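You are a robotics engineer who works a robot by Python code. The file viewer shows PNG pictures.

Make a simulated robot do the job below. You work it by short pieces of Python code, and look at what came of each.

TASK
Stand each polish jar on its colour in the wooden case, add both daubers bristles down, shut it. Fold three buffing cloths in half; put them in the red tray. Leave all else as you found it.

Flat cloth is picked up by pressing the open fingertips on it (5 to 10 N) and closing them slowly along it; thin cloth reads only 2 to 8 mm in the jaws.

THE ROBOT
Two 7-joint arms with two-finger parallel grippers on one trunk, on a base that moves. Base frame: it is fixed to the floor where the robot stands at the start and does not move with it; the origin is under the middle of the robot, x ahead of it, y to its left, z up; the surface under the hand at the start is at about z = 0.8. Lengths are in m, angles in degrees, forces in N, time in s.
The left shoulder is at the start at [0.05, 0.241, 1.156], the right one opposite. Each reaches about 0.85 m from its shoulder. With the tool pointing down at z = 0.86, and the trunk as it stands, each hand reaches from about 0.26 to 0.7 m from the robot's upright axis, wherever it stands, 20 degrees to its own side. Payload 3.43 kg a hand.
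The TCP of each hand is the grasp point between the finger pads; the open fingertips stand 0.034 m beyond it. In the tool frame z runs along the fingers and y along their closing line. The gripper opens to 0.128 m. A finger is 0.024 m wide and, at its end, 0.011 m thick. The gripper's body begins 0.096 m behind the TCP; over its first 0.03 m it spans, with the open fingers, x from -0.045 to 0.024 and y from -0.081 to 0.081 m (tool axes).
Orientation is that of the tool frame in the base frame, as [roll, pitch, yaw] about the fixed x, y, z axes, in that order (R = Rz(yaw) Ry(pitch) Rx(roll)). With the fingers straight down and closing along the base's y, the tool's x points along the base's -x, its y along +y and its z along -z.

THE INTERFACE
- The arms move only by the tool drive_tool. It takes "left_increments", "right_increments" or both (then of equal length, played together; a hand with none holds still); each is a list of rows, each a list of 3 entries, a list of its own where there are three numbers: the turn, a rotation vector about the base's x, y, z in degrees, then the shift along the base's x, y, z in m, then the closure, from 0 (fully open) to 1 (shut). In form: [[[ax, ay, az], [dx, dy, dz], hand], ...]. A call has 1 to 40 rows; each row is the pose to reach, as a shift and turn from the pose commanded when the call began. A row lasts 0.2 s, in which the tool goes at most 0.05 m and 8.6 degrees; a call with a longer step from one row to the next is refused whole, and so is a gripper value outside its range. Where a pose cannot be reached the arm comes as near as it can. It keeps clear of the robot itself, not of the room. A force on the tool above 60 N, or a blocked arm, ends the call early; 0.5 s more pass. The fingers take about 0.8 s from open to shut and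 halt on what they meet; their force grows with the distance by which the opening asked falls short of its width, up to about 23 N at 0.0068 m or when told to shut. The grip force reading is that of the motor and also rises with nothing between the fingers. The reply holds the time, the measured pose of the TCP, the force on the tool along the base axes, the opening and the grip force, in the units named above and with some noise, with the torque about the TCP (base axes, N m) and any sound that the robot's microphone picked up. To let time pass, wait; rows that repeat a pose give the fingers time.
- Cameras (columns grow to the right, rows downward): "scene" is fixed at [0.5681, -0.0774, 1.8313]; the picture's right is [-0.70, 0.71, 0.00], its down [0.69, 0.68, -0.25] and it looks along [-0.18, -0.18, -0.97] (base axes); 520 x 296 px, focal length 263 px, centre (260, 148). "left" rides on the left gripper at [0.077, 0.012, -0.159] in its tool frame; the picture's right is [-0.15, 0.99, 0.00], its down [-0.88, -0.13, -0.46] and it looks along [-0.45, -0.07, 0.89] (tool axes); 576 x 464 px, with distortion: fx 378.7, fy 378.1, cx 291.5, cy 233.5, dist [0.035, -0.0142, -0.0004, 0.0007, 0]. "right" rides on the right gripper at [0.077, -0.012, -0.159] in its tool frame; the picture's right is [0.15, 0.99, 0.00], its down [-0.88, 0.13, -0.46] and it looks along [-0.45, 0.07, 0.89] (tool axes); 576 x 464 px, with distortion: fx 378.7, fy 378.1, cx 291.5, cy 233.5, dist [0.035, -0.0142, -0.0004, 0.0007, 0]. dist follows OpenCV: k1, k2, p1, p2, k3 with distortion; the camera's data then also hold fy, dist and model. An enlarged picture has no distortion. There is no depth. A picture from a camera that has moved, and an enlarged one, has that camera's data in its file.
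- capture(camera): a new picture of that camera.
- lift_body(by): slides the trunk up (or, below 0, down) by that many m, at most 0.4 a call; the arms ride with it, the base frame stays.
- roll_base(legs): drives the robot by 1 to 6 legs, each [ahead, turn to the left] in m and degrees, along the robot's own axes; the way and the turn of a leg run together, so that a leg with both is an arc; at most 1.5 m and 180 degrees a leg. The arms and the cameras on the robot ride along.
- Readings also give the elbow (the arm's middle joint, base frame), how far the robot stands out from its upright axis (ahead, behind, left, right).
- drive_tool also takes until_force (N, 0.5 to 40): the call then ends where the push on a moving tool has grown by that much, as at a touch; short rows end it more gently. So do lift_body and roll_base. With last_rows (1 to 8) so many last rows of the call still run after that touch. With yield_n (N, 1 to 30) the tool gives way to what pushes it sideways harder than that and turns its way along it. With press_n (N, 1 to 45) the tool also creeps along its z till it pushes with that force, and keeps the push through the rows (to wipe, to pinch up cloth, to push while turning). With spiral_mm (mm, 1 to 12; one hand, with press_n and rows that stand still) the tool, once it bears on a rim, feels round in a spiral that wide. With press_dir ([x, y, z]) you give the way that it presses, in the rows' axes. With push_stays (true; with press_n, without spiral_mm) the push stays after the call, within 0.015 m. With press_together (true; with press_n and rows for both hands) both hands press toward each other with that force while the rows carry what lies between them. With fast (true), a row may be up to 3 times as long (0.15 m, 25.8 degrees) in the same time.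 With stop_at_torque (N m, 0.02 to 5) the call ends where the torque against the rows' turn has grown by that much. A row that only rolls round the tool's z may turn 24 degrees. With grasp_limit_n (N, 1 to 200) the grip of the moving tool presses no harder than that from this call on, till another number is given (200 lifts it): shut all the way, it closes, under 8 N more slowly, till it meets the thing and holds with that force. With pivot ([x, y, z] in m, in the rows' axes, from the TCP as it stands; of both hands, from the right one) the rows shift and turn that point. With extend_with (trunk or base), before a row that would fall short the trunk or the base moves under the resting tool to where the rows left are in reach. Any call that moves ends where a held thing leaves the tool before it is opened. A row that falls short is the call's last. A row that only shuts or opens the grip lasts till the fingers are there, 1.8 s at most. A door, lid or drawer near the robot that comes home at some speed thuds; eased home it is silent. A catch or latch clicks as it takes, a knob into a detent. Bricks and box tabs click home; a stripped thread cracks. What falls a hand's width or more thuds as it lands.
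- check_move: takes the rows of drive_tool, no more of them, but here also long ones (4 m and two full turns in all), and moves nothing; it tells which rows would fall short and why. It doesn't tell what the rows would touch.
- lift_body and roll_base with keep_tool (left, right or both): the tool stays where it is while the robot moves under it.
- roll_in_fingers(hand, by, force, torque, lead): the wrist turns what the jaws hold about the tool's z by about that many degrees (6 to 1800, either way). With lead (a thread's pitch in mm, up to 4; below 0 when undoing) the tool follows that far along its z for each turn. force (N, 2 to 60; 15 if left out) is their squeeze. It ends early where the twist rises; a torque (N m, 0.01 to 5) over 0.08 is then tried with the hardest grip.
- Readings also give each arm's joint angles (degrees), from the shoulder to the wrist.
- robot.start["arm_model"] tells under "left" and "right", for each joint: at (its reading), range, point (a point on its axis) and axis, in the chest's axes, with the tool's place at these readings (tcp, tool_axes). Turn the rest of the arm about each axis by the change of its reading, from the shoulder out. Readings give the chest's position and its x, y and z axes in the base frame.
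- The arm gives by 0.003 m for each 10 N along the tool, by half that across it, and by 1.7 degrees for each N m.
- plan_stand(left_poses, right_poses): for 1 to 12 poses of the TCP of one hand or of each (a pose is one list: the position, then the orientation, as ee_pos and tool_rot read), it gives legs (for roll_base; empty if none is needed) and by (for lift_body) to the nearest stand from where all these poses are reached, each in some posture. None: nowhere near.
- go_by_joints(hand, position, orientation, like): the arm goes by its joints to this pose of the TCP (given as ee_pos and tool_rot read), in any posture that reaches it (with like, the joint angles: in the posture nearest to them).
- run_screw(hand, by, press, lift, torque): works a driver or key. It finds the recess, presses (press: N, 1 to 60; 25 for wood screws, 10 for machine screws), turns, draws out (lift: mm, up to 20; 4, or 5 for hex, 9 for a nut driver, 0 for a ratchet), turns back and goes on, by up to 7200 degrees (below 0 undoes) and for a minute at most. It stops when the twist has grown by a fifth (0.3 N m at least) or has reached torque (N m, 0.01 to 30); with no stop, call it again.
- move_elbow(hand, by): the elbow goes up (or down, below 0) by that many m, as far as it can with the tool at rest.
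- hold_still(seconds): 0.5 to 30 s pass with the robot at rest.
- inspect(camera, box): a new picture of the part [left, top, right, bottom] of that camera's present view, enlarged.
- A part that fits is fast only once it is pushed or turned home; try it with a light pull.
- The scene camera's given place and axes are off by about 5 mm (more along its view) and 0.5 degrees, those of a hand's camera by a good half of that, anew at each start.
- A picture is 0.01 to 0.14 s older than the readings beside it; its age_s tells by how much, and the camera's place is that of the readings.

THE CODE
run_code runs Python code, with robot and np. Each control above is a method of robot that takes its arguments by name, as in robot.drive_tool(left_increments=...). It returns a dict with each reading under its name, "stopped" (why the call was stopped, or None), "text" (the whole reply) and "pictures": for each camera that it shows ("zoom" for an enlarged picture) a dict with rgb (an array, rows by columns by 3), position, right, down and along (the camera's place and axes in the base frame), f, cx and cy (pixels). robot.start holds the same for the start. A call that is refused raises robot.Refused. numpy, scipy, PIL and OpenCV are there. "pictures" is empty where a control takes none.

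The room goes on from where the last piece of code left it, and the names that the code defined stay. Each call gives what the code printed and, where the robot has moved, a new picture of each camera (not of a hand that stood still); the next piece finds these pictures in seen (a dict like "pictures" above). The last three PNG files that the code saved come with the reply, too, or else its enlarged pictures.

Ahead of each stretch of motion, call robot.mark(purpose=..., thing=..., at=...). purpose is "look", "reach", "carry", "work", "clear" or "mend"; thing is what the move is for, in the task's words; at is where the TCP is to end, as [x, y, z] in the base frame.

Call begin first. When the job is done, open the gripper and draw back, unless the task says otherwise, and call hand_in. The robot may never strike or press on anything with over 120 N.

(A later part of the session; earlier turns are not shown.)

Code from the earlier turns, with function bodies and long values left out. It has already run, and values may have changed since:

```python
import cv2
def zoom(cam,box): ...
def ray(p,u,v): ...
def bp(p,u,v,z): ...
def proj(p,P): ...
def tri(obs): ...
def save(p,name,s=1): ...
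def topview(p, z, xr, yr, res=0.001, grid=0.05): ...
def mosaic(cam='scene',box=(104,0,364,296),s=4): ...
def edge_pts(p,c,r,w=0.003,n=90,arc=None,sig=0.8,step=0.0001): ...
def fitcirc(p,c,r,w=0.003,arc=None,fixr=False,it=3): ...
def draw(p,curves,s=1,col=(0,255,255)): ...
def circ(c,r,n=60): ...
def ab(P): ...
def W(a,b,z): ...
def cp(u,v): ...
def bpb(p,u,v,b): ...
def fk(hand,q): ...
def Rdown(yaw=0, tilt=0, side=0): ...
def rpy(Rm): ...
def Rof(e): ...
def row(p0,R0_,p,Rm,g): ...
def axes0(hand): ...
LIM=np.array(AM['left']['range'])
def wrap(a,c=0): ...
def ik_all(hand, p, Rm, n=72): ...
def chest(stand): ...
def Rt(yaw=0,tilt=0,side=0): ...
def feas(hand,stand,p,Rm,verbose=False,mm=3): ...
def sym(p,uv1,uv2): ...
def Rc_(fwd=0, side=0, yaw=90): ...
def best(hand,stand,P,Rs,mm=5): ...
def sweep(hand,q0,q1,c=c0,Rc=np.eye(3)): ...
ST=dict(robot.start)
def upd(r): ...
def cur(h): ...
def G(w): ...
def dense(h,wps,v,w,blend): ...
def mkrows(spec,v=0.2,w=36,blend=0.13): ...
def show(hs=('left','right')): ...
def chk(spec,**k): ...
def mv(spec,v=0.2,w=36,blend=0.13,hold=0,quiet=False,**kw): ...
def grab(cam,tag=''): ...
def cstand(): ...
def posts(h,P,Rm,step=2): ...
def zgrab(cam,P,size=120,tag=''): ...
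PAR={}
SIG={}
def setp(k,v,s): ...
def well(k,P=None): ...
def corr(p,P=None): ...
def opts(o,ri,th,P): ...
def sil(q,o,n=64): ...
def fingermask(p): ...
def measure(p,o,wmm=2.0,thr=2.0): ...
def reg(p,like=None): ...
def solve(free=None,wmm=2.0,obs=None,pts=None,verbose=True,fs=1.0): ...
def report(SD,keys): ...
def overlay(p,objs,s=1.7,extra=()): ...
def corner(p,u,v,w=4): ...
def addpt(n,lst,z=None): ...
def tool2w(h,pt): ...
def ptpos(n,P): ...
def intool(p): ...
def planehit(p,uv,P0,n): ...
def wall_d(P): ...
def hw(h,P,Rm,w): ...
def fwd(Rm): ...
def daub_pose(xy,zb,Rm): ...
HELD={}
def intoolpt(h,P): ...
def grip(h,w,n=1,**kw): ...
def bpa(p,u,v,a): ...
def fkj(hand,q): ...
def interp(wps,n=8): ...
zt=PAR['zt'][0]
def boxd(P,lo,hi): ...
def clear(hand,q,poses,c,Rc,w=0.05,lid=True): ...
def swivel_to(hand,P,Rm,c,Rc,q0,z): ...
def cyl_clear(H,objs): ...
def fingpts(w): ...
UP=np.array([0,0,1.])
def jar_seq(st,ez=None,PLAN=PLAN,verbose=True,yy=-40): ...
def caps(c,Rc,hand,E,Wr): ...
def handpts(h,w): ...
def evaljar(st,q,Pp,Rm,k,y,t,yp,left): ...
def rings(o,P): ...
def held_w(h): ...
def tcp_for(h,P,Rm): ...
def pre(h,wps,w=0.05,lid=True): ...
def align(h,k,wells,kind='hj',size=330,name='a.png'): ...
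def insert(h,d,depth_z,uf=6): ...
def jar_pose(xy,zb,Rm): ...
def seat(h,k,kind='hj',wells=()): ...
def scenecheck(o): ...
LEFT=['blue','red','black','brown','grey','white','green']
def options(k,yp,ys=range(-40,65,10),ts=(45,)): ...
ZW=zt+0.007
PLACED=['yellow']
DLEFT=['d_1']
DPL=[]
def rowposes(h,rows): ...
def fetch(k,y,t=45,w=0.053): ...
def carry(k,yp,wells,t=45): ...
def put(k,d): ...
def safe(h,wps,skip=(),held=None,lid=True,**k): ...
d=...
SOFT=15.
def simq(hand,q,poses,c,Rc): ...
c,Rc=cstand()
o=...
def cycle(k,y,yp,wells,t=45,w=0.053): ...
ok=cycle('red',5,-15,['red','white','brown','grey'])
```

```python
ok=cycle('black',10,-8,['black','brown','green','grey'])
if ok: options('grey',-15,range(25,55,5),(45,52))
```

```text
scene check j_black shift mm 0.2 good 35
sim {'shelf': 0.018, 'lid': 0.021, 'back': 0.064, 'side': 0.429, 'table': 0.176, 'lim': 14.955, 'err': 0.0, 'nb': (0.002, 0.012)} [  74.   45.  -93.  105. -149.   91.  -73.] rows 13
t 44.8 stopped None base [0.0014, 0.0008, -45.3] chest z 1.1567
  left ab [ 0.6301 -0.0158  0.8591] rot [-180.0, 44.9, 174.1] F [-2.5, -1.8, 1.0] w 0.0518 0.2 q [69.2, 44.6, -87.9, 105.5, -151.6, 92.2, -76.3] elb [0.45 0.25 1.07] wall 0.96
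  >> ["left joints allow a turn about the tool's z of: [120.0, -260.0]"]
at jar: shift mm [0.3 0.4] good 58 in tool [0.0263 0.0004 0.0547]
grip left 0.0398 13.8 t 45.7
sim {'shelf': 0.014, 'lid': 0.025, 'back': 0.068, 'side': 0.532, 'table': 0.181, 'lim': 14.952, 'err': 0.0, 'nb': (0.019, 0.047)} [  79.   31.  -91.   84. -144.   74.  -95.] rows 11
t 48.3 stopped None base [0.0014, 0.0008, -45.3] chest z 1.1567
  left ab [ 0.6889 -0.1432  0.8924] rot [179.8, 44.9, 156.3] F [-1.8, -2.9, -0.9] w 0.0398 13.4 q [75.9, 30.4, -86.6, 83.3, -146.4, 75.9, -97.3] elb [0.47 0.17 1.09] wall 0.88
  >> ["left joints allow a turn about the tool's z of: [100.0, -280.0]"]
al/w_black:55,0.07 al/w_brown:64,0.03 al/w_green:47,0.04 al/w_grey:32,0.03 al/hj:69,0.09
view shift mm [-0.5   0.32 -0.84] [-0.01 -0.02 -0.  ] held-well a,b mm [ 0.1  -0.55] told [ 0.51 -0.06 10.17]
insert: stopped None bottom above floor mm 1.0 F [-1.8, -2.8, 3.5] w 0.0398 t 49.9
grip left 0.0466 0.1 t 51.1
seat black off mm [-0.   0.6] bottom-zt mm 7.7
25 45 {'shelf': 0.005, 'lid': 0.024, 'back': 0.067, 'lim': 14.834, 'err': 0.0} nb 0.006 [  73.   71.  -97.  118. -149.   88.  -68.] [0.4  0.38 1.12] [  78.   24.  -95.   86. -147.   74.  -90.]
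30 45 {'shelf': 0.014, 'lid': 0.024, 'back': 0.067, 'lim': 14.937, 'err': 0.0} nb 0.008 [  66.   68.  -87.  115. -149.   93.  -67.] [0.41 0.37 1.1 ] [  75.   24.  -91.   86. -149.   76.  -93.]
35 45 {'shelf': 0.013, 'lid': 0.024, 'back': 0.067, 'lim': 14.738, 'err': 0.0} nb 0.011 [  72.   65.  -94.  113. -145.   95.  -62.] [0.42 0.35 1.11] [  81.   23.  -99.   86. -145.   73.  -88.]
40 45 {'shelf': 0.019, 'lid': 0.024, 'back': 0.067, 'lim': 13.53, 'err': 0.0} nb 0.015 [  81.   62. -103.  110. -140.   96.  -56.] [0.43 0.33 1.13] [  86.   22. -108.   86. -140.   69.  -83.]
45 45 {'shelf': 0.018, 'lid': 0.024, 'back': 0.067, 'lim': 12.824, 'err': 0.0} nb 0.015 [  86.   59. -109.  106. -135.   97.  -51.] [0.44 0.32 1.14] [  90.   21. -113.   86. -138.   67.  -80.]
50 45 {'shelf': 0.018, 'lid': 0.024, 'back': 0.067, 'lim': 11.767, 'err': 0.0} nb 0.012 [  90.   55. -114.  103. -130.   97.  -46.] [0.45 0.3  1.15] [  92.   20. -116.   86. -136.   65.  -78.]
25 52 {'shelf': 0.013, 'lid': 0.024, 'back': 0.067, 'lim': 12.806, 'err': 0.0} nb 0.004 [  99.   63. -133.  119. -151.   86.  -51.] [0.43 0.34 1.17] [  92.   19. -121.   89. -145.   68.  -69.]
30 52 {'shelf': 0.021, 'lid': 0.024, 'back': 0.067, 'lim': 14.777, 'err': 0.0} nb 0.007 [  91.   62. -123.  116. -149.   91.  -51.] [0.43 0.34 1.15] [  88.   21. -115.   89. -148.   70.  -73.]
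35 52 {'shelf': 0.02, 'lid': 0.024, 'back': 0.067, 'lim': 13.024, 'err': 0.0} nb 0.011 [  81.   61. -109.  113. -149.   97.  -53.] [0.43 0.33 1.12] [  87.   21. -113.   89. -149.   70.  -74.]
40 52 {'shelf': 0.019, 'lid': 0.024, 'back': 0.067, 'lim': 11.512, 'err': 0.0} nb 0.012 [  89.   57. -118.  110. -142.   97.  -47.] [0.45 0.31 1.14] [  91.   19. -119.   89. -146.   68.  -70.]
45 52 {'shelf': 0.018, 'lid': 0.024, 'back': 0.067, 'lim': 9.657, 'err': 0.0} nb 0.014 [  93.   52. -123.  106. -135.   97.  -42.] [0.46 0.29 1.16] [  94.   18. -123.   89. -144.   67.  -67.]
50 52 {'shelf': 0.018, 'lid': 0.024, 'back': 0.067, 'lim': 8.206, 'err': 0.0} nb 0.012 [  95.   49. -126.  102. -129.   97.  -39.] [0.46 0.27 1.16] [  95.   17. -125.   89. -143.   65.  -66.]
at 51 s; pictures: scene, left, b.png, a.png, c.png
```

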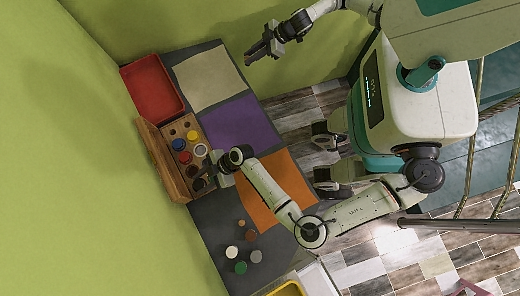

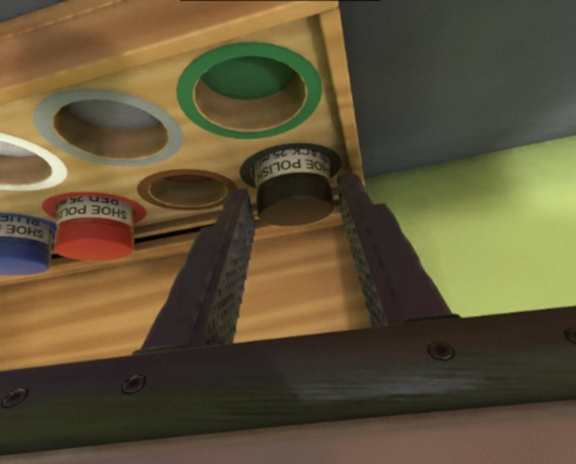

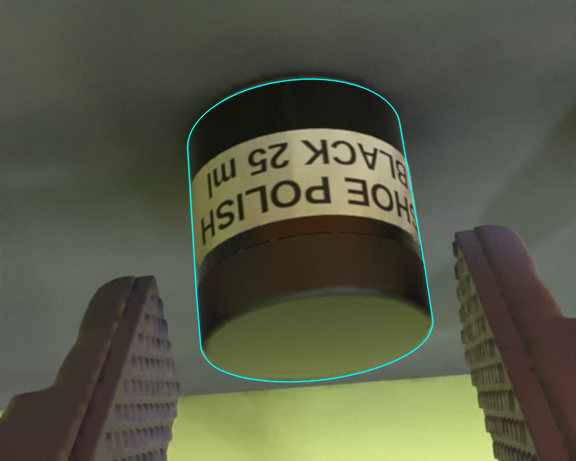

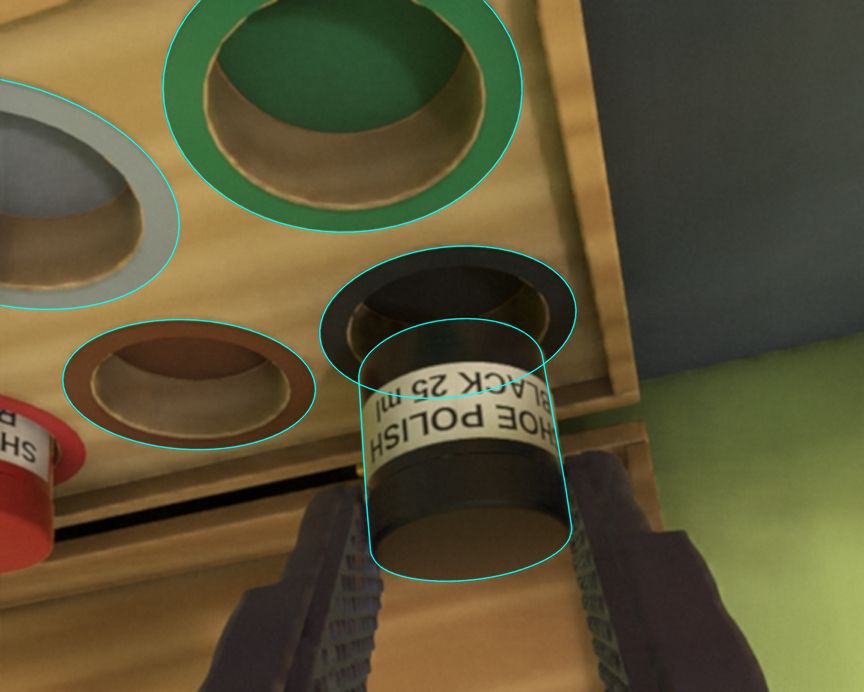

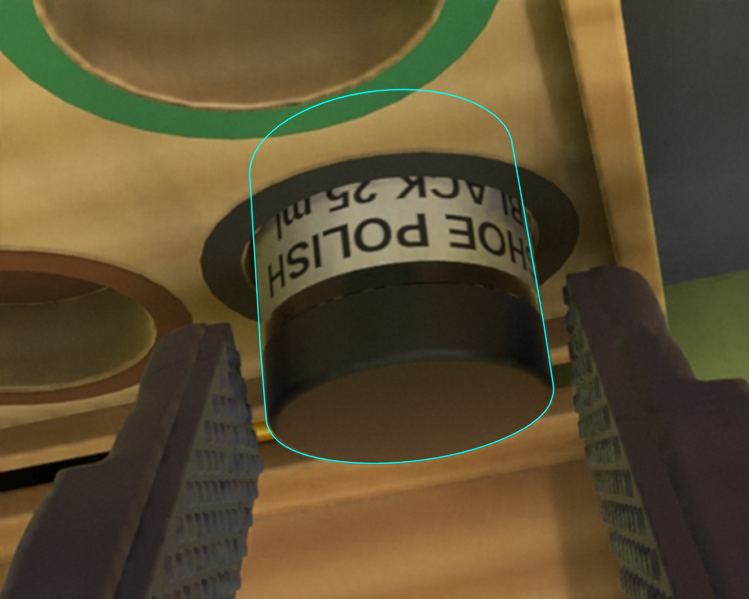

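```python
ok=cycle('grey',40,-10,['grey','white','green','brown'])
if ok: options('brown',-10,range(-20,45,10),(45,))
```

```text
scene check j_grey shift mm 0.0 good 67
sim {'shelf': 0.018, 'lid': 0.025, 'back': 0.068, 'side': 0.534, 'table': 0.176, 'lim': 14.935, 'err': 0.0, 'nb': (0.002, 0.015)} [  90.   60. -115.  110. -136.   93.  -52.] rows 14
t 54.2 stopped None base [0.0014, 0.0008, -45.3] chest z 1.1566
  left ab [0.6302 0.167  0.8591] rot [179.8, 44.9, -155.8] F [-1.7, -0.2, -1.9] w 0.0527 0.1 q [69.5, 62.5, -89.5, 109.5, -144.0, 99.5, -60.2] elb [0.43 0.34 1.1 ] wall 1.04
  >> ["left joints allow a turn about the tool's z of: [120.0, -250.0]"]
at jar: shift mm [ 0.9 -0.4] good 68 in tool [ 0.0266 -0.0011  0.0544]
grip left 0.0398 13.3 t 55.1
sim {'shelf': 0.017, 'lid': 0.086, 'back': 0.115, 'side': 0.467, 'table': 0.181, 'lim': 14.942, 'err': 0.0, 'nb': (0.017, 0.027)} [  89.   20. -106.   85. -137.   75.  -82.] rows 16
t 58.6 stopped None base [0.0014, 0.0008, -45.3] chest z 1.1566
  left ab [ 0.6253 -0.2039  0.893 ] rot [-179.6, 44.9, 154.7] F [-2.2, -2.5, -0.1] w 0.0398 13.9 q [78.3, 21.6, -91.0, 85.1, -145.7, 81.2, -89.6] elb [0.46 0.12 1.1 ] wall 0.83
  >> ["left joints allow a turn about the tool's z of: [110.0, -280.0]"]
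al/w_grey:52,0.04 al/w_white:64,0.06 al/w_green:53,0.10 al/w_brown:34,0.25 al/hj:64,0.10
view shift mm [-0.63  0.46 -0.29] [0.02 0.03 0.03] held-well a,b mm [ 0.2 -1.1] told [ 0.32 -0.82 10.78]
insert: stopped None bottom above floor mm 1.1 F [-0.8, -1.7, 1.7] w 0.0398 t 60.3
grip left 0.0468 0.1 t 61.2
seat grey off mm [-0.5 -0. ] bottom-zt mm 8.0
-20 45 {'shelf': 0.004, 'lid': 0.022, 'back': 0.065, 'lim': 8.891, 'err': 0.0} nb 0.004 [  51.   85.  -78.  125. -155.   50. -103.] [0.35 0.43 1.13] [  73.   19.  -85.   69. -149.   71. -100.]
-10 45 {'shelf': 0.015, 'lid': 0.022, 'back': 0.065, 'lim': 6.661, 'err': 0.0} nb 0.003 [  69.   80.  -95.  126. -157.   62.  -91.] [0.37 0.41 1.13] [  76.   19.  -91.   69. -146.   70.  -97.]
0 45 {'shelf': 0.015, 'lid': 0.022, 'back': 0.065, 'lim': 9.642, 'err': 0.0} nb 0.004 [ 102.   69. -132.  125. -154.   69.  -71.] [0.41 0.37 1.17] [  92.   16. -118.   69. -129.   59.  -84.]
10 45 {'shelf': 0.017, 'lid': 0.022, 'back': 0.065, 'lim': 14.548, 'err': 0.0} nb 0.001 [  95.   64. -124.  123. -149.   79.  -64.] [0.43 0.35 1.16] [  89.   17. -113.   69. -132.   61.  -87.]
20 45 {'shelf': 0.018, 'lid': 0.022, 'back': 0.065, 'lim': 14.963, 'err': 0.0} nb 0.000 [  74.   61.  -98.  118. -149.   93.  -66.] [0.43 0.33 1.11] [  79.   19.  -95.   69. -143.   68.  -95.]
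30 45 {'shelf': 0.018, 'lid': 0.022, 'back': 0.065, 'lim': 14.786, 'err': 0.0} nb 0.000 [  85.   54. -109.  113. -140.   96.  -54.] [0.45 0.3  1.13] [  86.   18. -107.   69. -136.   64.  -89.]
40 45 {'shelf': 0.013, 'lid': 0.022, 'back': 0.065, 'lim': 13.323, 'err': 0.0} nb 0.000 [  92.   47. -118.  106. -129.   96.  -44.] [0.46 0.26 1.16] [  90.   16. -115.   69. -131.   60.  -86.]
at 61 s; pictures: scene, left, b.png, a.png, c.png
```

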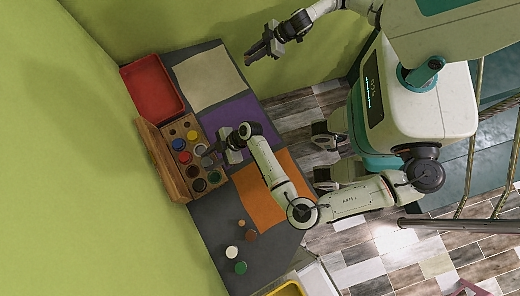

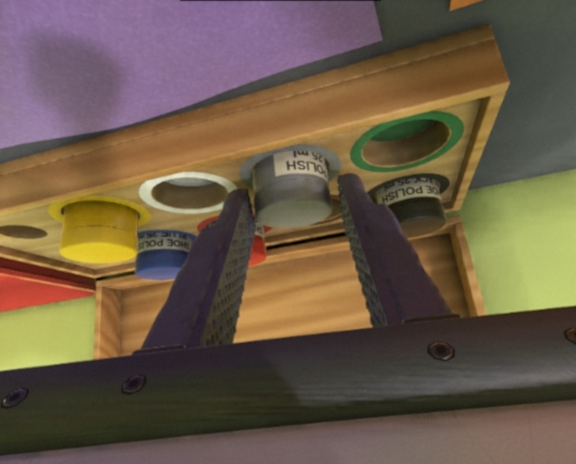

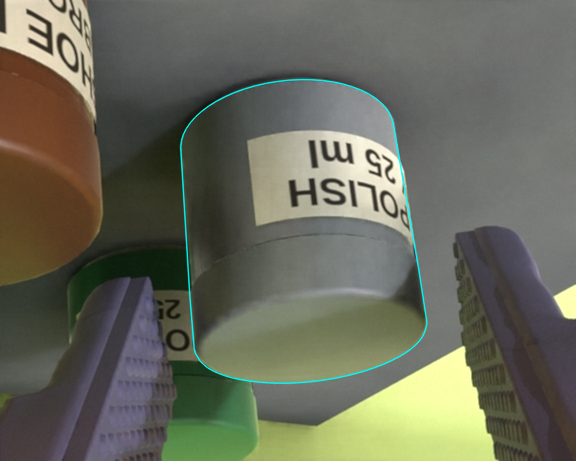

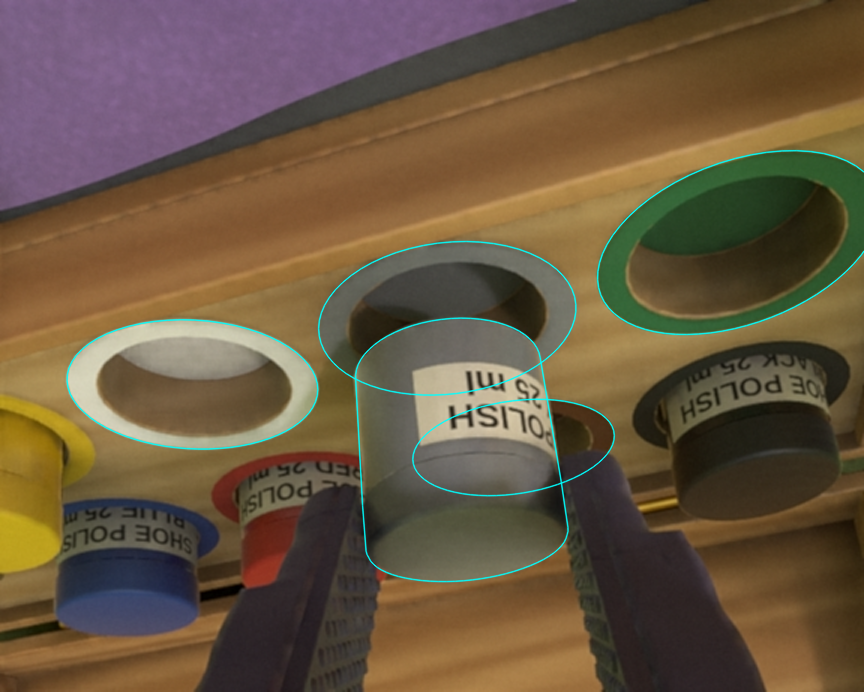

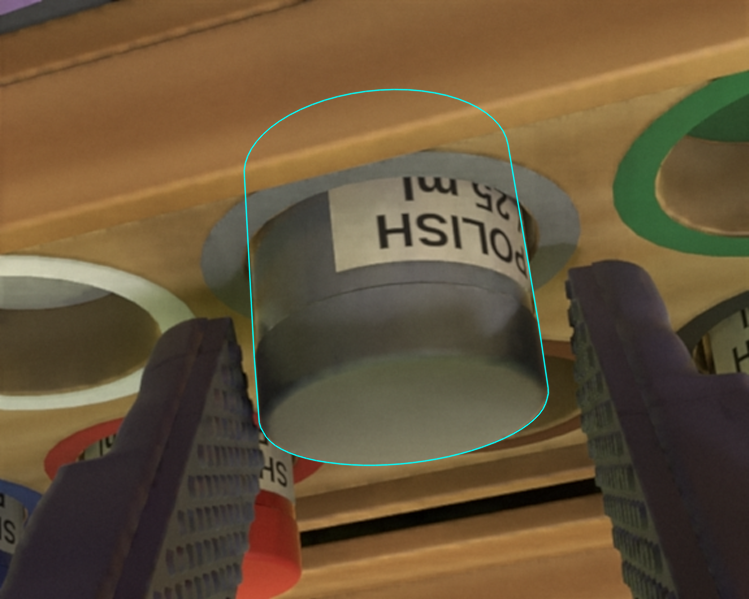

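```python
options('brown',-10,(-10,-5,0),(38,))
ok=cycle('brown',-3,-10,['brown','white','green'],t=38,w=0.049)
if ok: options('white',-20,range(0,65,10),(45,))
```

```text
-10 38 {'shelf': 0.013, 'lid': 0.022, 'back': 0.065, 'lim': 17.669, 'err': 0.0} nb 0.003 [  73.   79.  -94.  123. -143.   63. -100.] [0.38 0.41 1.13] [  79.   18.  -90.   64. -135.   69. -104.]
-5 38 {'shelf': 0.013, 'lid': 0.022, 'back': 0.065, 'lim': 17.714, 'err': 0.0} nb 0.003 [  73.   77.  -93.  123. -144.   68.  -94.] [0.38 0.4  1.13] [  79.   18.  -90.   64. -135.   69. -105.]
0 38 {'shelf': 0.014, 'lid': 0.022, 'back': 0.065, 'lim': 17.714, 'err': 0.0} nb 0.004 [  72.   74.  -93.  122. -144.   73.  -89.] [0.39 0.39 1.12] [  78.   18.  -89.   64. -136.   69. -105.]
scene check j_brown shift mm 0.2 good 63
sim {'shelf': 0.016, 'lid': 0.088, 'back': 0.131, 'side': 0.467, 'table': 0.188, 'lim': 13.628, 'err': 0.0, 'nb': (0.002, 0.006)} [  73.   76.  -93.  123. -144.   70.  -92.] rows 14
t 64.5 stopped None base [0.0014, 0.0008, -45.3] chest z 1.1566
  left ab [0.6102 0.1094 0.8609] rot [-179.8, 38.2, 161.4] F [-2.2, -1.3, 0.9] w 0.0499 0.1 q [71.5, 76.0, -92.3, 122.7, -144.6, 69.6, -92.3] elb [0.39 0.4  1.13] wall 1.09
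  >> ["left joints allow a turn about the tool's z of: [80.0, -270.0]"]
at jar: shift mm [0.2 0.4] good 63 in tool [0.023  0.0009 0.0571]
grip left 0.0398 13.2 t 65.2
sim {'shelf': 0.014, 'lid': 0.022, 'back': 0.065, 'side': 0.478, 'table': 0.202, 'lim': 18.364, 'err': 0.0, 'nb': (0.01, 0.013)} [  80.   19.  -88.   65. -134.   72. -106.] rows 15
t 68.7 stopped None base [0.0014, 0.0008, -45.3] chest z 1.1559
  left ab [ 0.6903 -0.2042  0.8931] rot [179.7, 38.3, 154.2] F [-2.8, -1.0, -1.2] w 0.0398 13.6 q [80.8, 18.6, -88.9, 65.8, -134.3, 72.0, -105.1] elb [0.46 0.11 1.11] wall 0.82
  >> ["left joints allow a turn about the tool's z of: [70.0, -290.0]"]
al/w_brown:43,0.08 al/w_white:34,0.08 al/w_green:29,0.06 al/hj:63,0.18
view shift mm [-0.5   0.46 -0.92] [-0.03 -0.02  0.04] held-well a,b mm [-1.48 -0.37] told [-0.71 -0.24  9.11]
insert: stopped None bottom above floor mm 2.0 F [-1.8, -2.0, 3.2] w 0.0398 t 70.2
grip left 0.0468 0.0 t 71.0
seat brown off mm [1.1 0.7] bottom-zt mm 8.0
0 45 {'shelf': 0.014, 'lid': 0.021, 'back': 0.064, 'lim': 14.614, 'err': 0.0} nb 0.001 [  76.   72.  -98.  108. -149.   62.  -92.] [0.4  0.38 1.13] [  79.   15.  -96.   74. -144.   68.  -96.]
10 45 {'shelf': 0.016, 'lid': 0.021, 'back': 0.061, 'lim': 14.95, 'err': 0.0} nb 0.002 [  74.   66.  -94.  106. -149.   72.  -84.] [0.42 0.36 1.11] [  77.   15.  -93.   74. -146.   69.  -97.]
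20 45 {'shelf': 0.02, 'lid': 0.021, 'back': 0.056, 'lim': 16.838, 'err': 0.0} nb 0.001 [  74.   61.  -93.  102. -147.   81.  -77.] [0.43 0.33 1.11] [  77.   15.  -93.   74. -146.   69.  -97.]
30 45 {'shelf': 0.017, 'lid': 0.021, 'back': 0.051, 'lim': 18.635, 'err': 0.0} nb 0.001 [  74.   55.  -92.   96. -145.   89.  -71.] [0.45 0.3  1.1 ] [  77.   15.  -94.   74. -145.   69.  -97.]
40 45 {'shelf': 0.013, 'lid': 0.02, 'back': 0.048, 'lim': 14.966, 'err': 0.0} nb 0.005 [  74.   49.  -91.   89. -142.   95.  -66.] [0.45 0.27 1.1 ] [  79.   15.  -96.   74. -144.   68.  -95.]
50 45 {'shelf': 0.009, 'lid': 0.018, 'back': 0.045, 'lim': 14.437, 'err': 0.0} nb 0.011 [  82.   43. -102.   80. -132.   96.  -58.] [0.47 0.24 1.12] [  85.   14. -106.   74. -138.   64.  -90.]
60 45 {'shelf': 0.012, 'lid': 0.015, 'back': 0.043, 'lim': 12.594, 'err': 0.0} nb 0.018 [  85.   37. -107.   70. -124.   97.  -53.] [0.47 0.2  1.13] [  89.   12. -113.   74. -134.   61.  -87.]
at 71 s; pictures: scene, left, b.png, a.png, c.png
```

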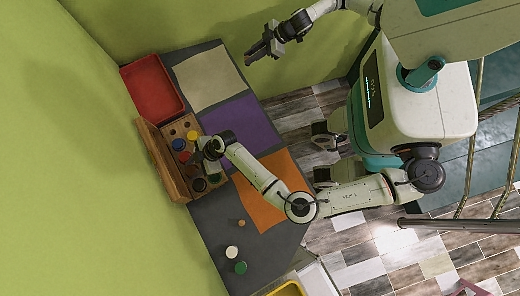

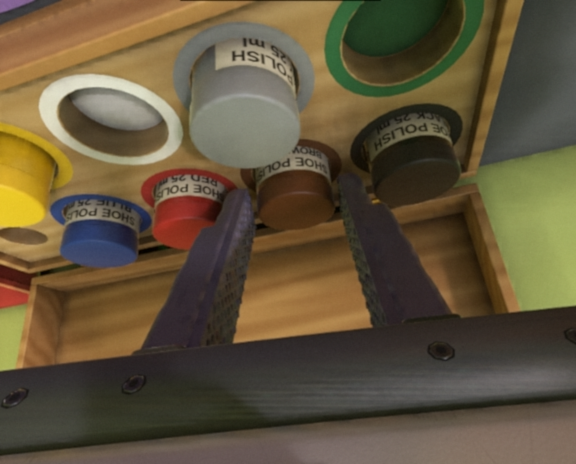

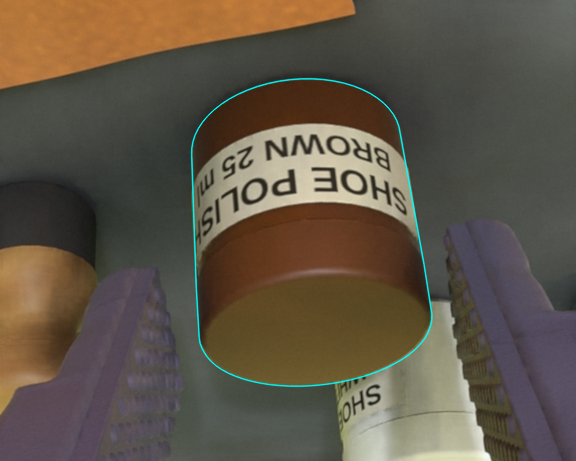

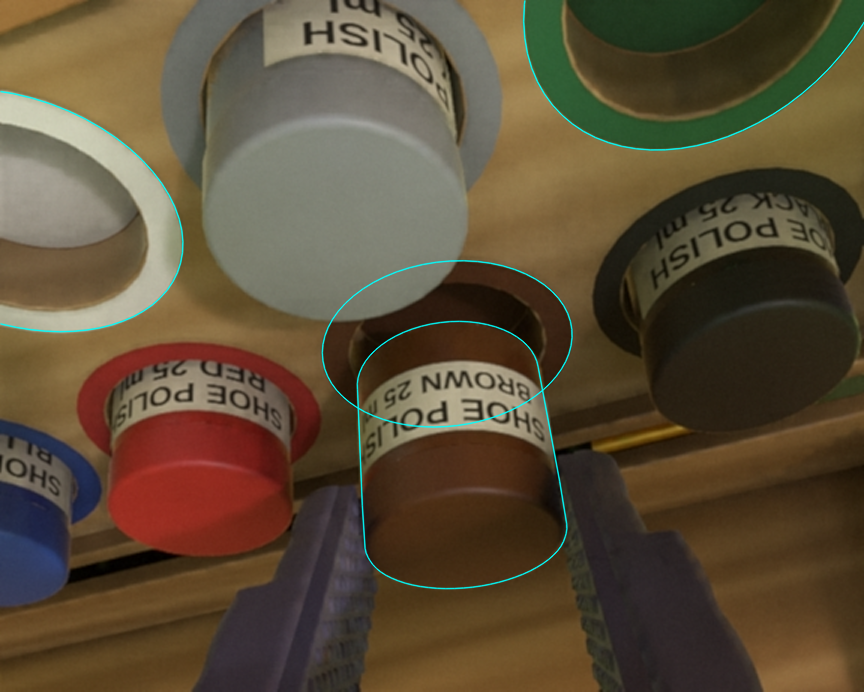

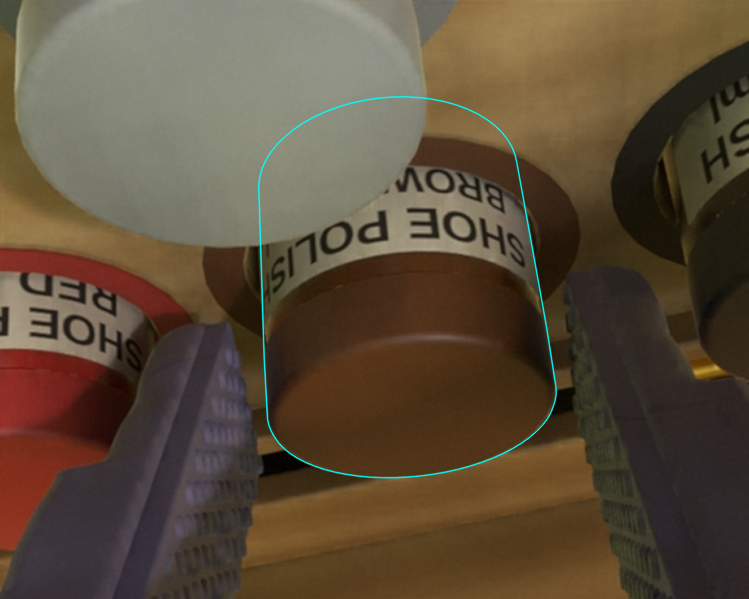

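```python
ZW=zt+0.0075
ok=cycle('white',42,-10,['white','green','d_front'],t=45,w=0.051)
if ok: options('green',0,range(25,55,5),(45,52))
```

```text
scene check j_white shift mm 0.1 good 66
sim {'shelf': 0.015, 'lid': 0.022, 'back': 0.047, 'side': 0.481, 'table': 0.176, 'lim': 14.933, 'err': 0.0, 'nb': (0.002, 0.007)} [  81.   48. -100.   87. -136.   93.  -62.] rows 14
t 74.3 stopped None base [0.0014, 0.0008, -45.3] chest z 1.1559
  left ab [0.6973 0.1112 0.8595] rot [179.5, 45.1, -154.1] F [-2.1, -1.4, 0.5] w 0.0499 0.0 q [75.3, 48.0, -92.1, 87.3, -140.5, 95.8, -65.0] elb [0.46 0.27 1.1 ] wall 0.97
  >> ["left joints allow a turn about the tool's z of: [120.0, -250.0]"]
at jar: shift mm [ 1.1 -0.2] good 66 in tool [ 0.0268 -0.0018  0.0549]
grip left 0.04 13.6 t 75.0
sim {'shelf': 0.013, 'lid': 0.053, 'back': 0.049, 'side': 0.407, 'table': 0.181, 'lim': 14.933, 'err': 0.0, 'nb': (0.012, 0.013)} [  85.    9. -101.   70. -137.   75.  -87.] rows 16
t 78.5 stopped None base [0.0014, 0.0008, -45.3] chest z 1.156
  left ab [ 0.6252 -0.2644  0.8927] rot [-179.7, 44.8, 154.2] F [-1.5, -2.7, -0.6] w 0.04 13.7 q [80.7, 10.0, -93.7, 70.0, -142.3, 77.2, -91.0] elb [0.44 0.06 1.1 ] wall 0.77
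  >> ["left joints allow a turn about the tool's z of: [90.0, -270.0]"]
al/w_white:52,0.05 al/w_d_front:22,0.12 al/hj:66,0.09
view shift mm [-0.32  0.09  0.04] [-0.05 -0.01 -0.14] held-well a,b mm [ 0.61 -0.87] told [ 0.26 -0.44  9.98]
insert: stopped None bottom above floor mm 0.6 F [-1.1, -1.5, -0.6] w 0.04 t 80.1
grip left 0.047 0.1 t 80.9
seat white off mm [0.2 0.2] bottom-zt mm 7.8
25 45 {'shelf': 0.0, 'lid': 0.07, 'back': 0.056, 'lim': 17.19, 'err': 0.0} nb 0.085 [  74.   68.  -95.  104. -147.   80.  -76.] [0.41 0.36 1.12] [  77.   26.  -94.   90. -147.   86.  -79.]
30 45 {'shelf': 0.008, 'lid': 0.068, 'back': 0.054, 'lim': 17.149, 'err': 0.0} nb 0.088 [  74.   65.  -94.  101. -145.   84.  -73.] [0.42 0.35 1.11] [  77.   26.  -94.   90. -147.   86.  -79.]
35 45 {'shelf': 0.014, 'lid': 0.067, 'back': 0.052, 'lim': 17.106, 'err': 0.0} nb 0.091 [  74.   62.  -93.   99. -144.   88.  -70.] [0.43 0.34 1.11] [  77.   26.  -94.   90. -147.   86.  -79.]
40 45 {'shelf': 0.013, 'lid': 0.066, 'back': 0.05, 'lim': 16.598, 'err': 0.0} nb 0.095 [  74.   59.  -92.   95. -143.   91.  -67.] [0.44 0.32 1.11] [  77.   26.  -94.   90. -147.   86.  -79.]
45 45 {'shelf': 0.009, 'lid': 0.065, 'back': 0.049, 'lim': 14.944, 'err': 0.0} nb 0.099 [  73.   56.  -91.   92. -141.   94.  -65.] [0.44 0.31 1.1 ] [  78.   26.  -96.   90. -146.   86.  -78.]
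50 45 {'shelf': 0.004, 'lid': 0.063, 'back': 0.048, 'lim': 14.618, 'err': 0.0} nb 0.102 [  78.   54.  -97.   87. -137.   95.  -61.] [0.45 0.29 1.11] [  83.   25. -102.   90. -142.   83.  -75.]
25 52 {'shelf': 0.004, 'lid': 0.069, 'back': 0.056, 'lim': 14.167, 'err': 0.0} nb 0.084 [  97.   62. -128.  106. -149.   77.  -59.] [0.43 0.34 1.16] [  91.   21. -119.   92. -142.   80.  -61.]
30 52 {'shelf': 0.014, 'lid': 0.068, 'back': 0.054, 'lim': 14.681, 'err': 0.0} nb 0.087 [  86.   61. -114.  103. -149.   84.  -61.] [0.44 0.33 1.14] [  84.   23. -110.   92. -147.   84.  -67.]
35 52 {'shelf': 0.013, 'lid': 0.067, 'back': 0.052, 'lim': 14.911, 'err': 0.0} nb 0.090 [  78.   60. -103.  100. -149.   89.  -62.] [0.44 0.32 1.12] [  82.   24. -107.   92. -149.   86.  -69.]
40 52 {'shelf': 0.014, 'lid': 0.066, 'back': 0.05, 'lim': 14.901, 'err': 0.0} nb 0.094 [  73.   57.  -96.   96. -149.   94.  -63.] [0.44 0.31 1.1 ] [  82.   24. -107.   92. -149.   86.  -69.]
45 52 {'shelf': 0.014, 'lid': 0.064, 'back': 0.049, 'lim': 14.59, 'err': 0.0} nb 0.098 [  78.   54. -102.   92. -144.   95.  -58.] [0.45 0.29 1.11] [  83.   24. -107.   92. -149.   85.  -69.]
50 52 {'shelf': 0.011, 'lid': 0.063, 'back': 0.047, 'lim': 14.195, 'err': 0.0} nb 0.100 [  83.   50. -109.   87. -138.   96.  -54.] [0.46 0.27 1.13] [  87.   22. -112.   92. -146.   83.  -65.]
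at 81 s; pictures: scene, left, b.png, a.png, c.png
```

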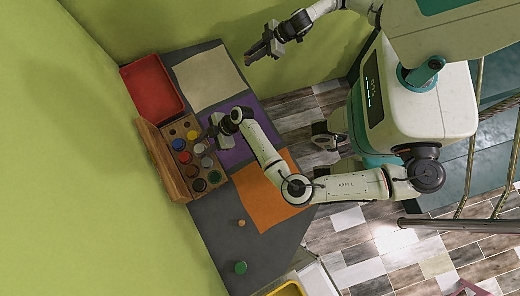

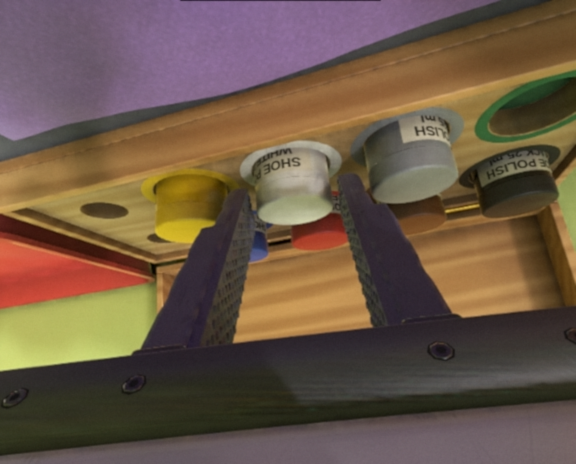

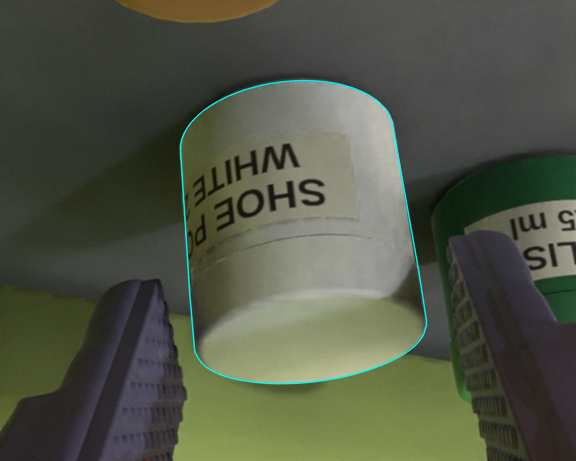

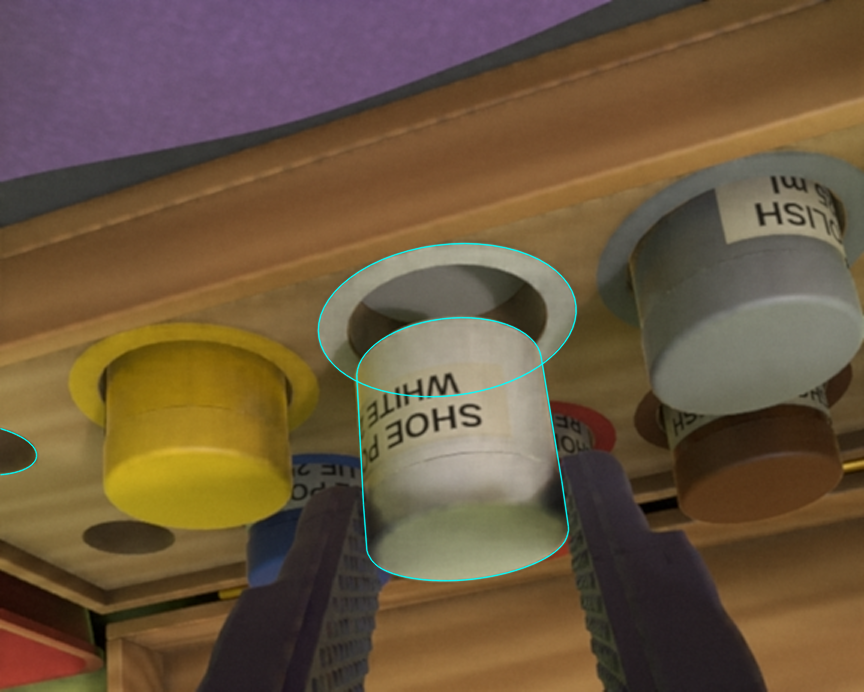

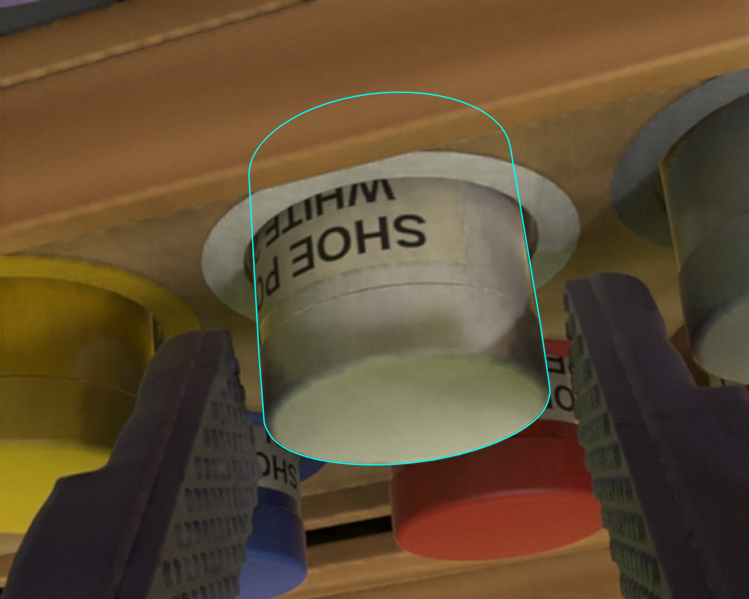

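```python
ok=cycle('green',37,-8,['green'],t=50,w=0.055)
save(zoom('scene',[135,110,235,210]),'b.png',2)
```

```text
scene check j_green shift mm 0.4 good 47
sim {'shelf': 0.016, 'lid': 0.072, 'back': 0.051, 'side': 0.408, 'table': 0.16, 'lim': 14.961, 'err': 0.0, 'nb': (0.002, 0.023)} [  75.   59.  -98.   98. -148.   91.  -64.] rows 17
t 84.8 stopped None base [0.0014, 0.0008, -45.3] chest z 1.1564
  left ab [0.693  0.1724 0.8579] rot [179.8, 50.2, -158.8] F [-3.1, -1.5, 0.0] w 0.056 0.1 q [73.3, 59.4, -94.9, 98.0, -148.7, 91.6, -65.3] elb [0.44 0.32 1.1 ] wall 1.02
  >> ["left joints allow a turn about the tool's z of: [120.0, -250.0]"]
at jar: shift mm [ 1.1 -0.1] good 62 in tool [ 0.0297 -0.001   0.0521]
grip left 0.04 13.7 t 85.6
sim {'shelf': 0.014, 'lid': 0.076, 'back': 0.052, 'side': 0.521, 'table': 0.164, 'lim': 14.947, 'err': 0.0, 'nb': (0.093, 0.014)} [  83.   31. -102.   99. -149.   82.  -78.] rows 15
t 89.0 stopped None base [0.0014, 0.0008, -45.3] chest z 1.1564
  left ab [ 0.6237 -0.1433  0.8915] rot [-179.9, 49.7, 156.7] F [-1.4, -2.3, 1.0] w 0.0398 13.1 q [78.1, 31.3, -95.1, 98.3, -151.9, 84.1, -82.3] elb [0.47 0.18 1.1 ] wall 0.89
  >> ["left joints allow a turn about the tool's z of: [120.0, -270.0]"]
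al/w_green:56,0.09 al/hj:68,0.15
view shift mm [-0.55  0.21 -0.68] [-0.04 -0.01  0.01] held-well a,b mm [-0.39 -0.75] told [-0.13 -0.31 10.29]
insert: stopped None bottom above floor mm 0.5 F [-1.6, -0.2, 0.4] w 0.0398 t 90.6
grip left 0.0468 0.1 t 91.4
seat green off mm [1.4 0.1] bottom-zt mm 7.5
at 91 s; pictures: scene, left, a.png, c.png, b.png
```

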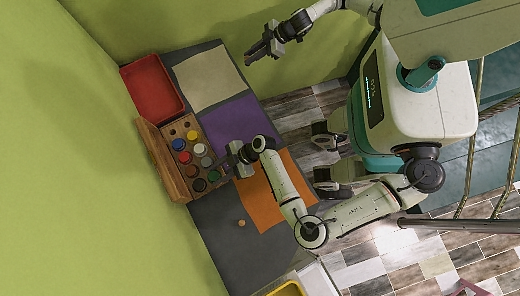

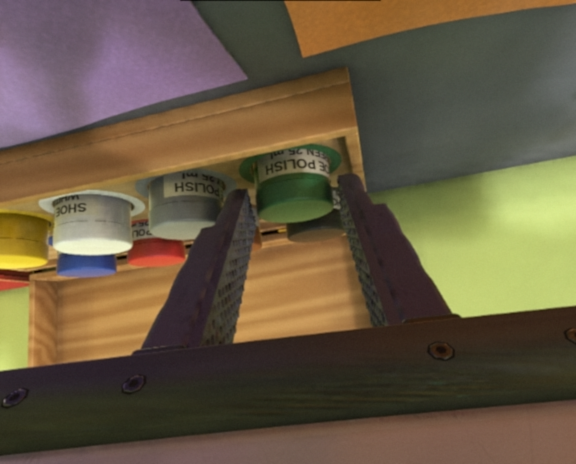

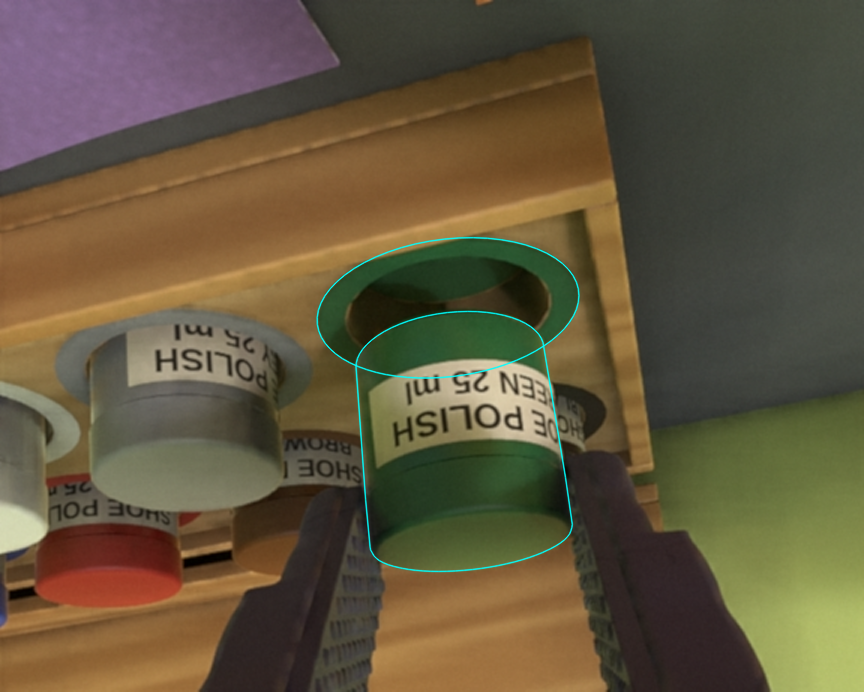

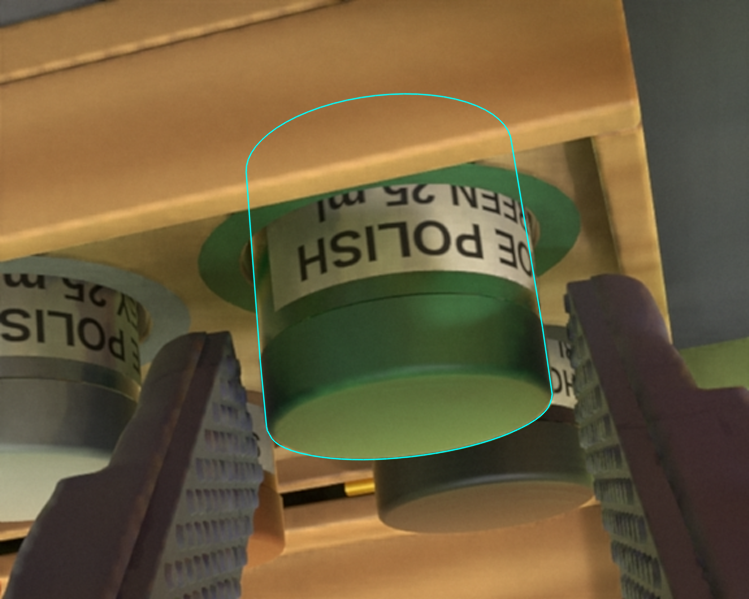

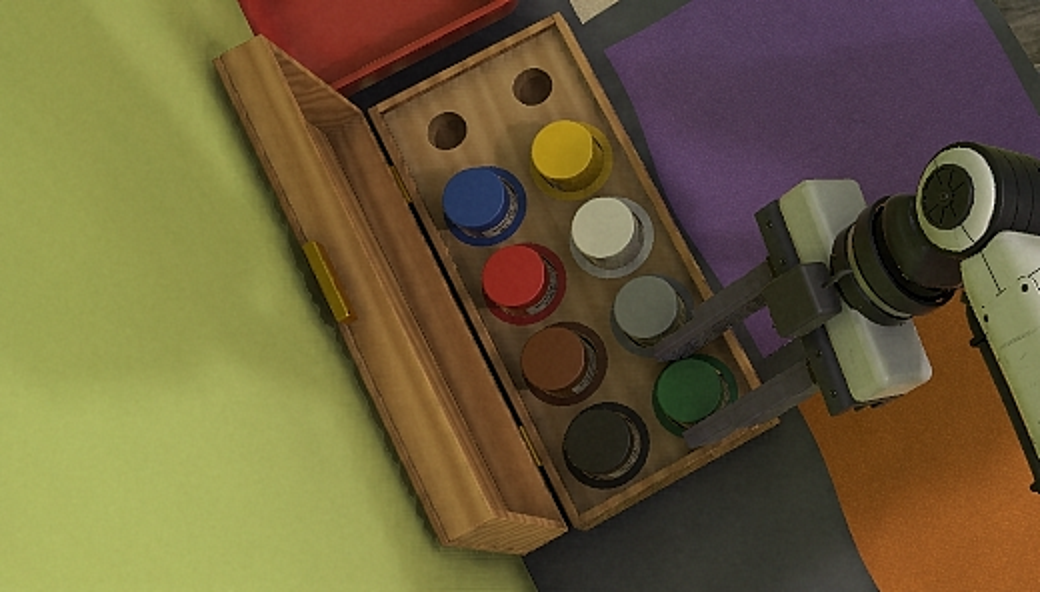

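```python
ok,z=scenecheck('d_1')
p,Rm=cur('left');Rk=Rt(-5,45);Pk=daub_pose(PAR['d_1'],zt,Rk)
wps=[(p+0.035*UP-0.012*fwd(Rm),None,None,0.12),(Pk+0.04*UP-0.03*fwd(Rk),Rk,G(0.04),0.22),(Pk,Rk,None,0.09)]
if ok and safe('left',wps,skip=('d_1',)):
    robot.mark(purpose='reach',thing='dauber',at=[float(x) for x in Pk])
    r=mv({'left':wps});o='d_1'
    z=zgrab('left',np.array([*PAR[o],zt+0.025]),170,'at');old=PAR[o].copy();SIG[o]=(old.copy(),np.array([0.002,0.002]))
    for w_ in(2.5,1.2): solve(free=[o],obs=[(z,o)],pts=[],wmm=w_,verbose=w_<2)
    HELD['left']=intoolpt('left',[*PAR[o],zt]);print((ab([*(PAR[o]-old),0])*1000).round(1),HELD['left'].round(4))
    save(overlay(z,[o],1.3),'b.png')
```

```text
scene check d_1 shift mm 0.2 good 66
sim {'shelf': 0.013, 'lid': 0.089, 'back': 0.132, 'side': 0.52, 'table': 0.171, 'lim': 12.083, 'err': 0.0, 'nb': (0.002, 0.019)} [ 102.   60. -132.  121. -152.   67.  -70.] rows 11
t 94.0 stopped None base [0.0014, 0.0008, -45.3] chest z 1.1564
  left ab [0.6156 0.0565 0.8579] rot [-180.0, 45.0, 159.1] F [-0.1, -4.5, -0.5] w 0.0409 0.0 q [73.5, 66.4, -98.0, 121.1, -155.1, 73.3, -83.8] elb [0.42 0.36 1.11] wall 1.05
  >> ["left joints allow a turn about the tool's z of: [110.0, -280.0]"]
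at/d_1:72,0.08
[-0.9  0.8  0. ] [0.0271 0.0003 0.0523]
at 94 s; pictures: scene, left, b.png
```

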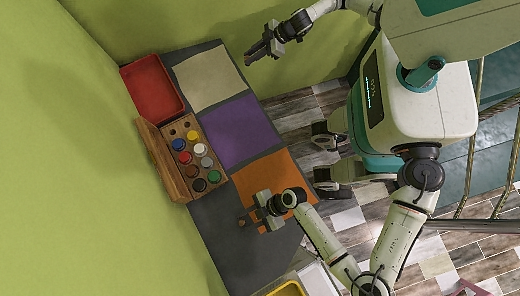

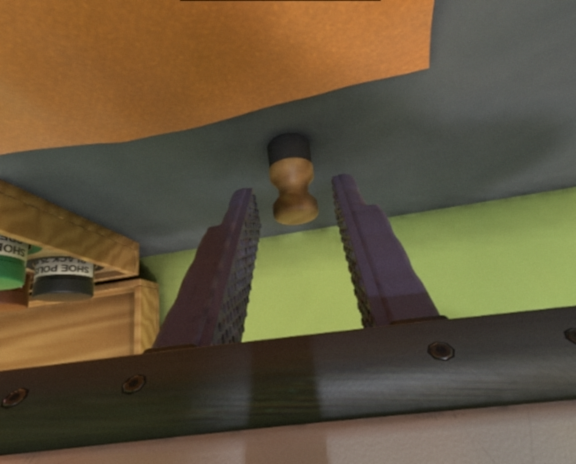

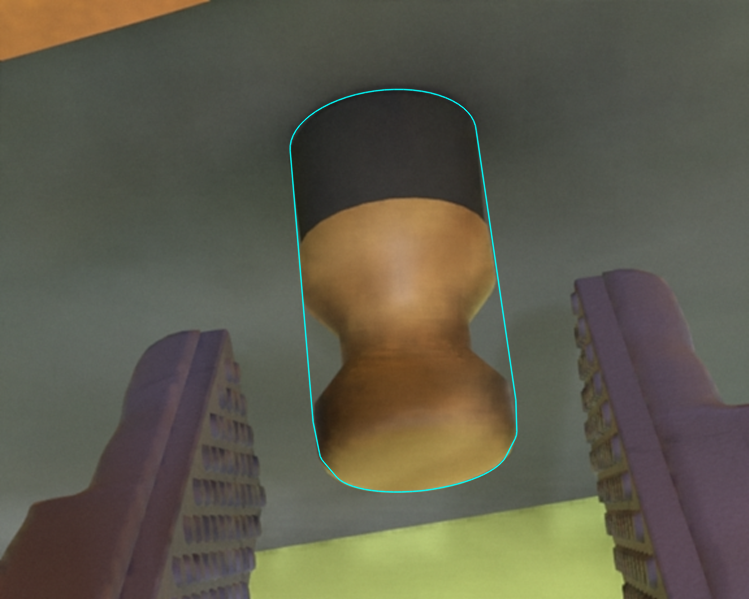

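```python
grip('left',0.019);HELD['left'][1]=0
p,Rm=cur('left');R2=Rt(-38,45);Pp=tcp_for('left',well('d_front')+[0,0,0.01],R2)
wps=[(p+0.072*UP,None,None,0.13),(Pp+0.04*UP,R2,None,0.22),(Pp,R2,None,0.08)]
if 0.02<ST['left_grip_width']<0.026 and safe('left',wps,skip=('d_1',),held=0.012):
    robot.mark(purpose='carry',thing='dauber',at=[float(x) for x in Pp-0.026*UP])
    mv({'left':wps});d=align('left','d_front',['d_front','d_back','yellow'],'hd',220)
```

```text
grip left 0.0229 13.2 t 94.9
sim {'shelf': 0.052, 'lid': 0.072, 'back': 0.115, 'side': 0.331, 'table': 0.18, 'lim': 11.066, 'err': 0.0, 'nb': (0.15, 0.022)} [  89.   -4. -115.   45. -114.   42. -118.] rows 17
t 98.7 stopped None base [0.0014, 0.0008, -45.3] chest z 1.1538
  left ab [ 0.6302 -0.3784  0.8906] rot [-179.6, 44.8, 126.6] F [-1.1, -1.7, -0.8] w 0.0229 13.4 q [80.6, -1.3, -92.6, 45.6, -130.5, 49.9, -125.2] elb [0.41 0.01 1.1 ] wall 0.71
  >> ["left joints allow a turn about the tool's z of: [50.0, -310.0]"]
al/w_d_front:50,0.09 al/w_d_back:64,0.04 al/w_yellow:21,0.16 al/hd:38,0.25
view shift mm [-0.84  0.91 -0.6 ] [-0.1   0.08 -0.03] held-well a,b mm [ 0.12 -0.41] told [-0.25 -0.14  9.51]
at 99 s; pictures: scene, left, a.png
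```

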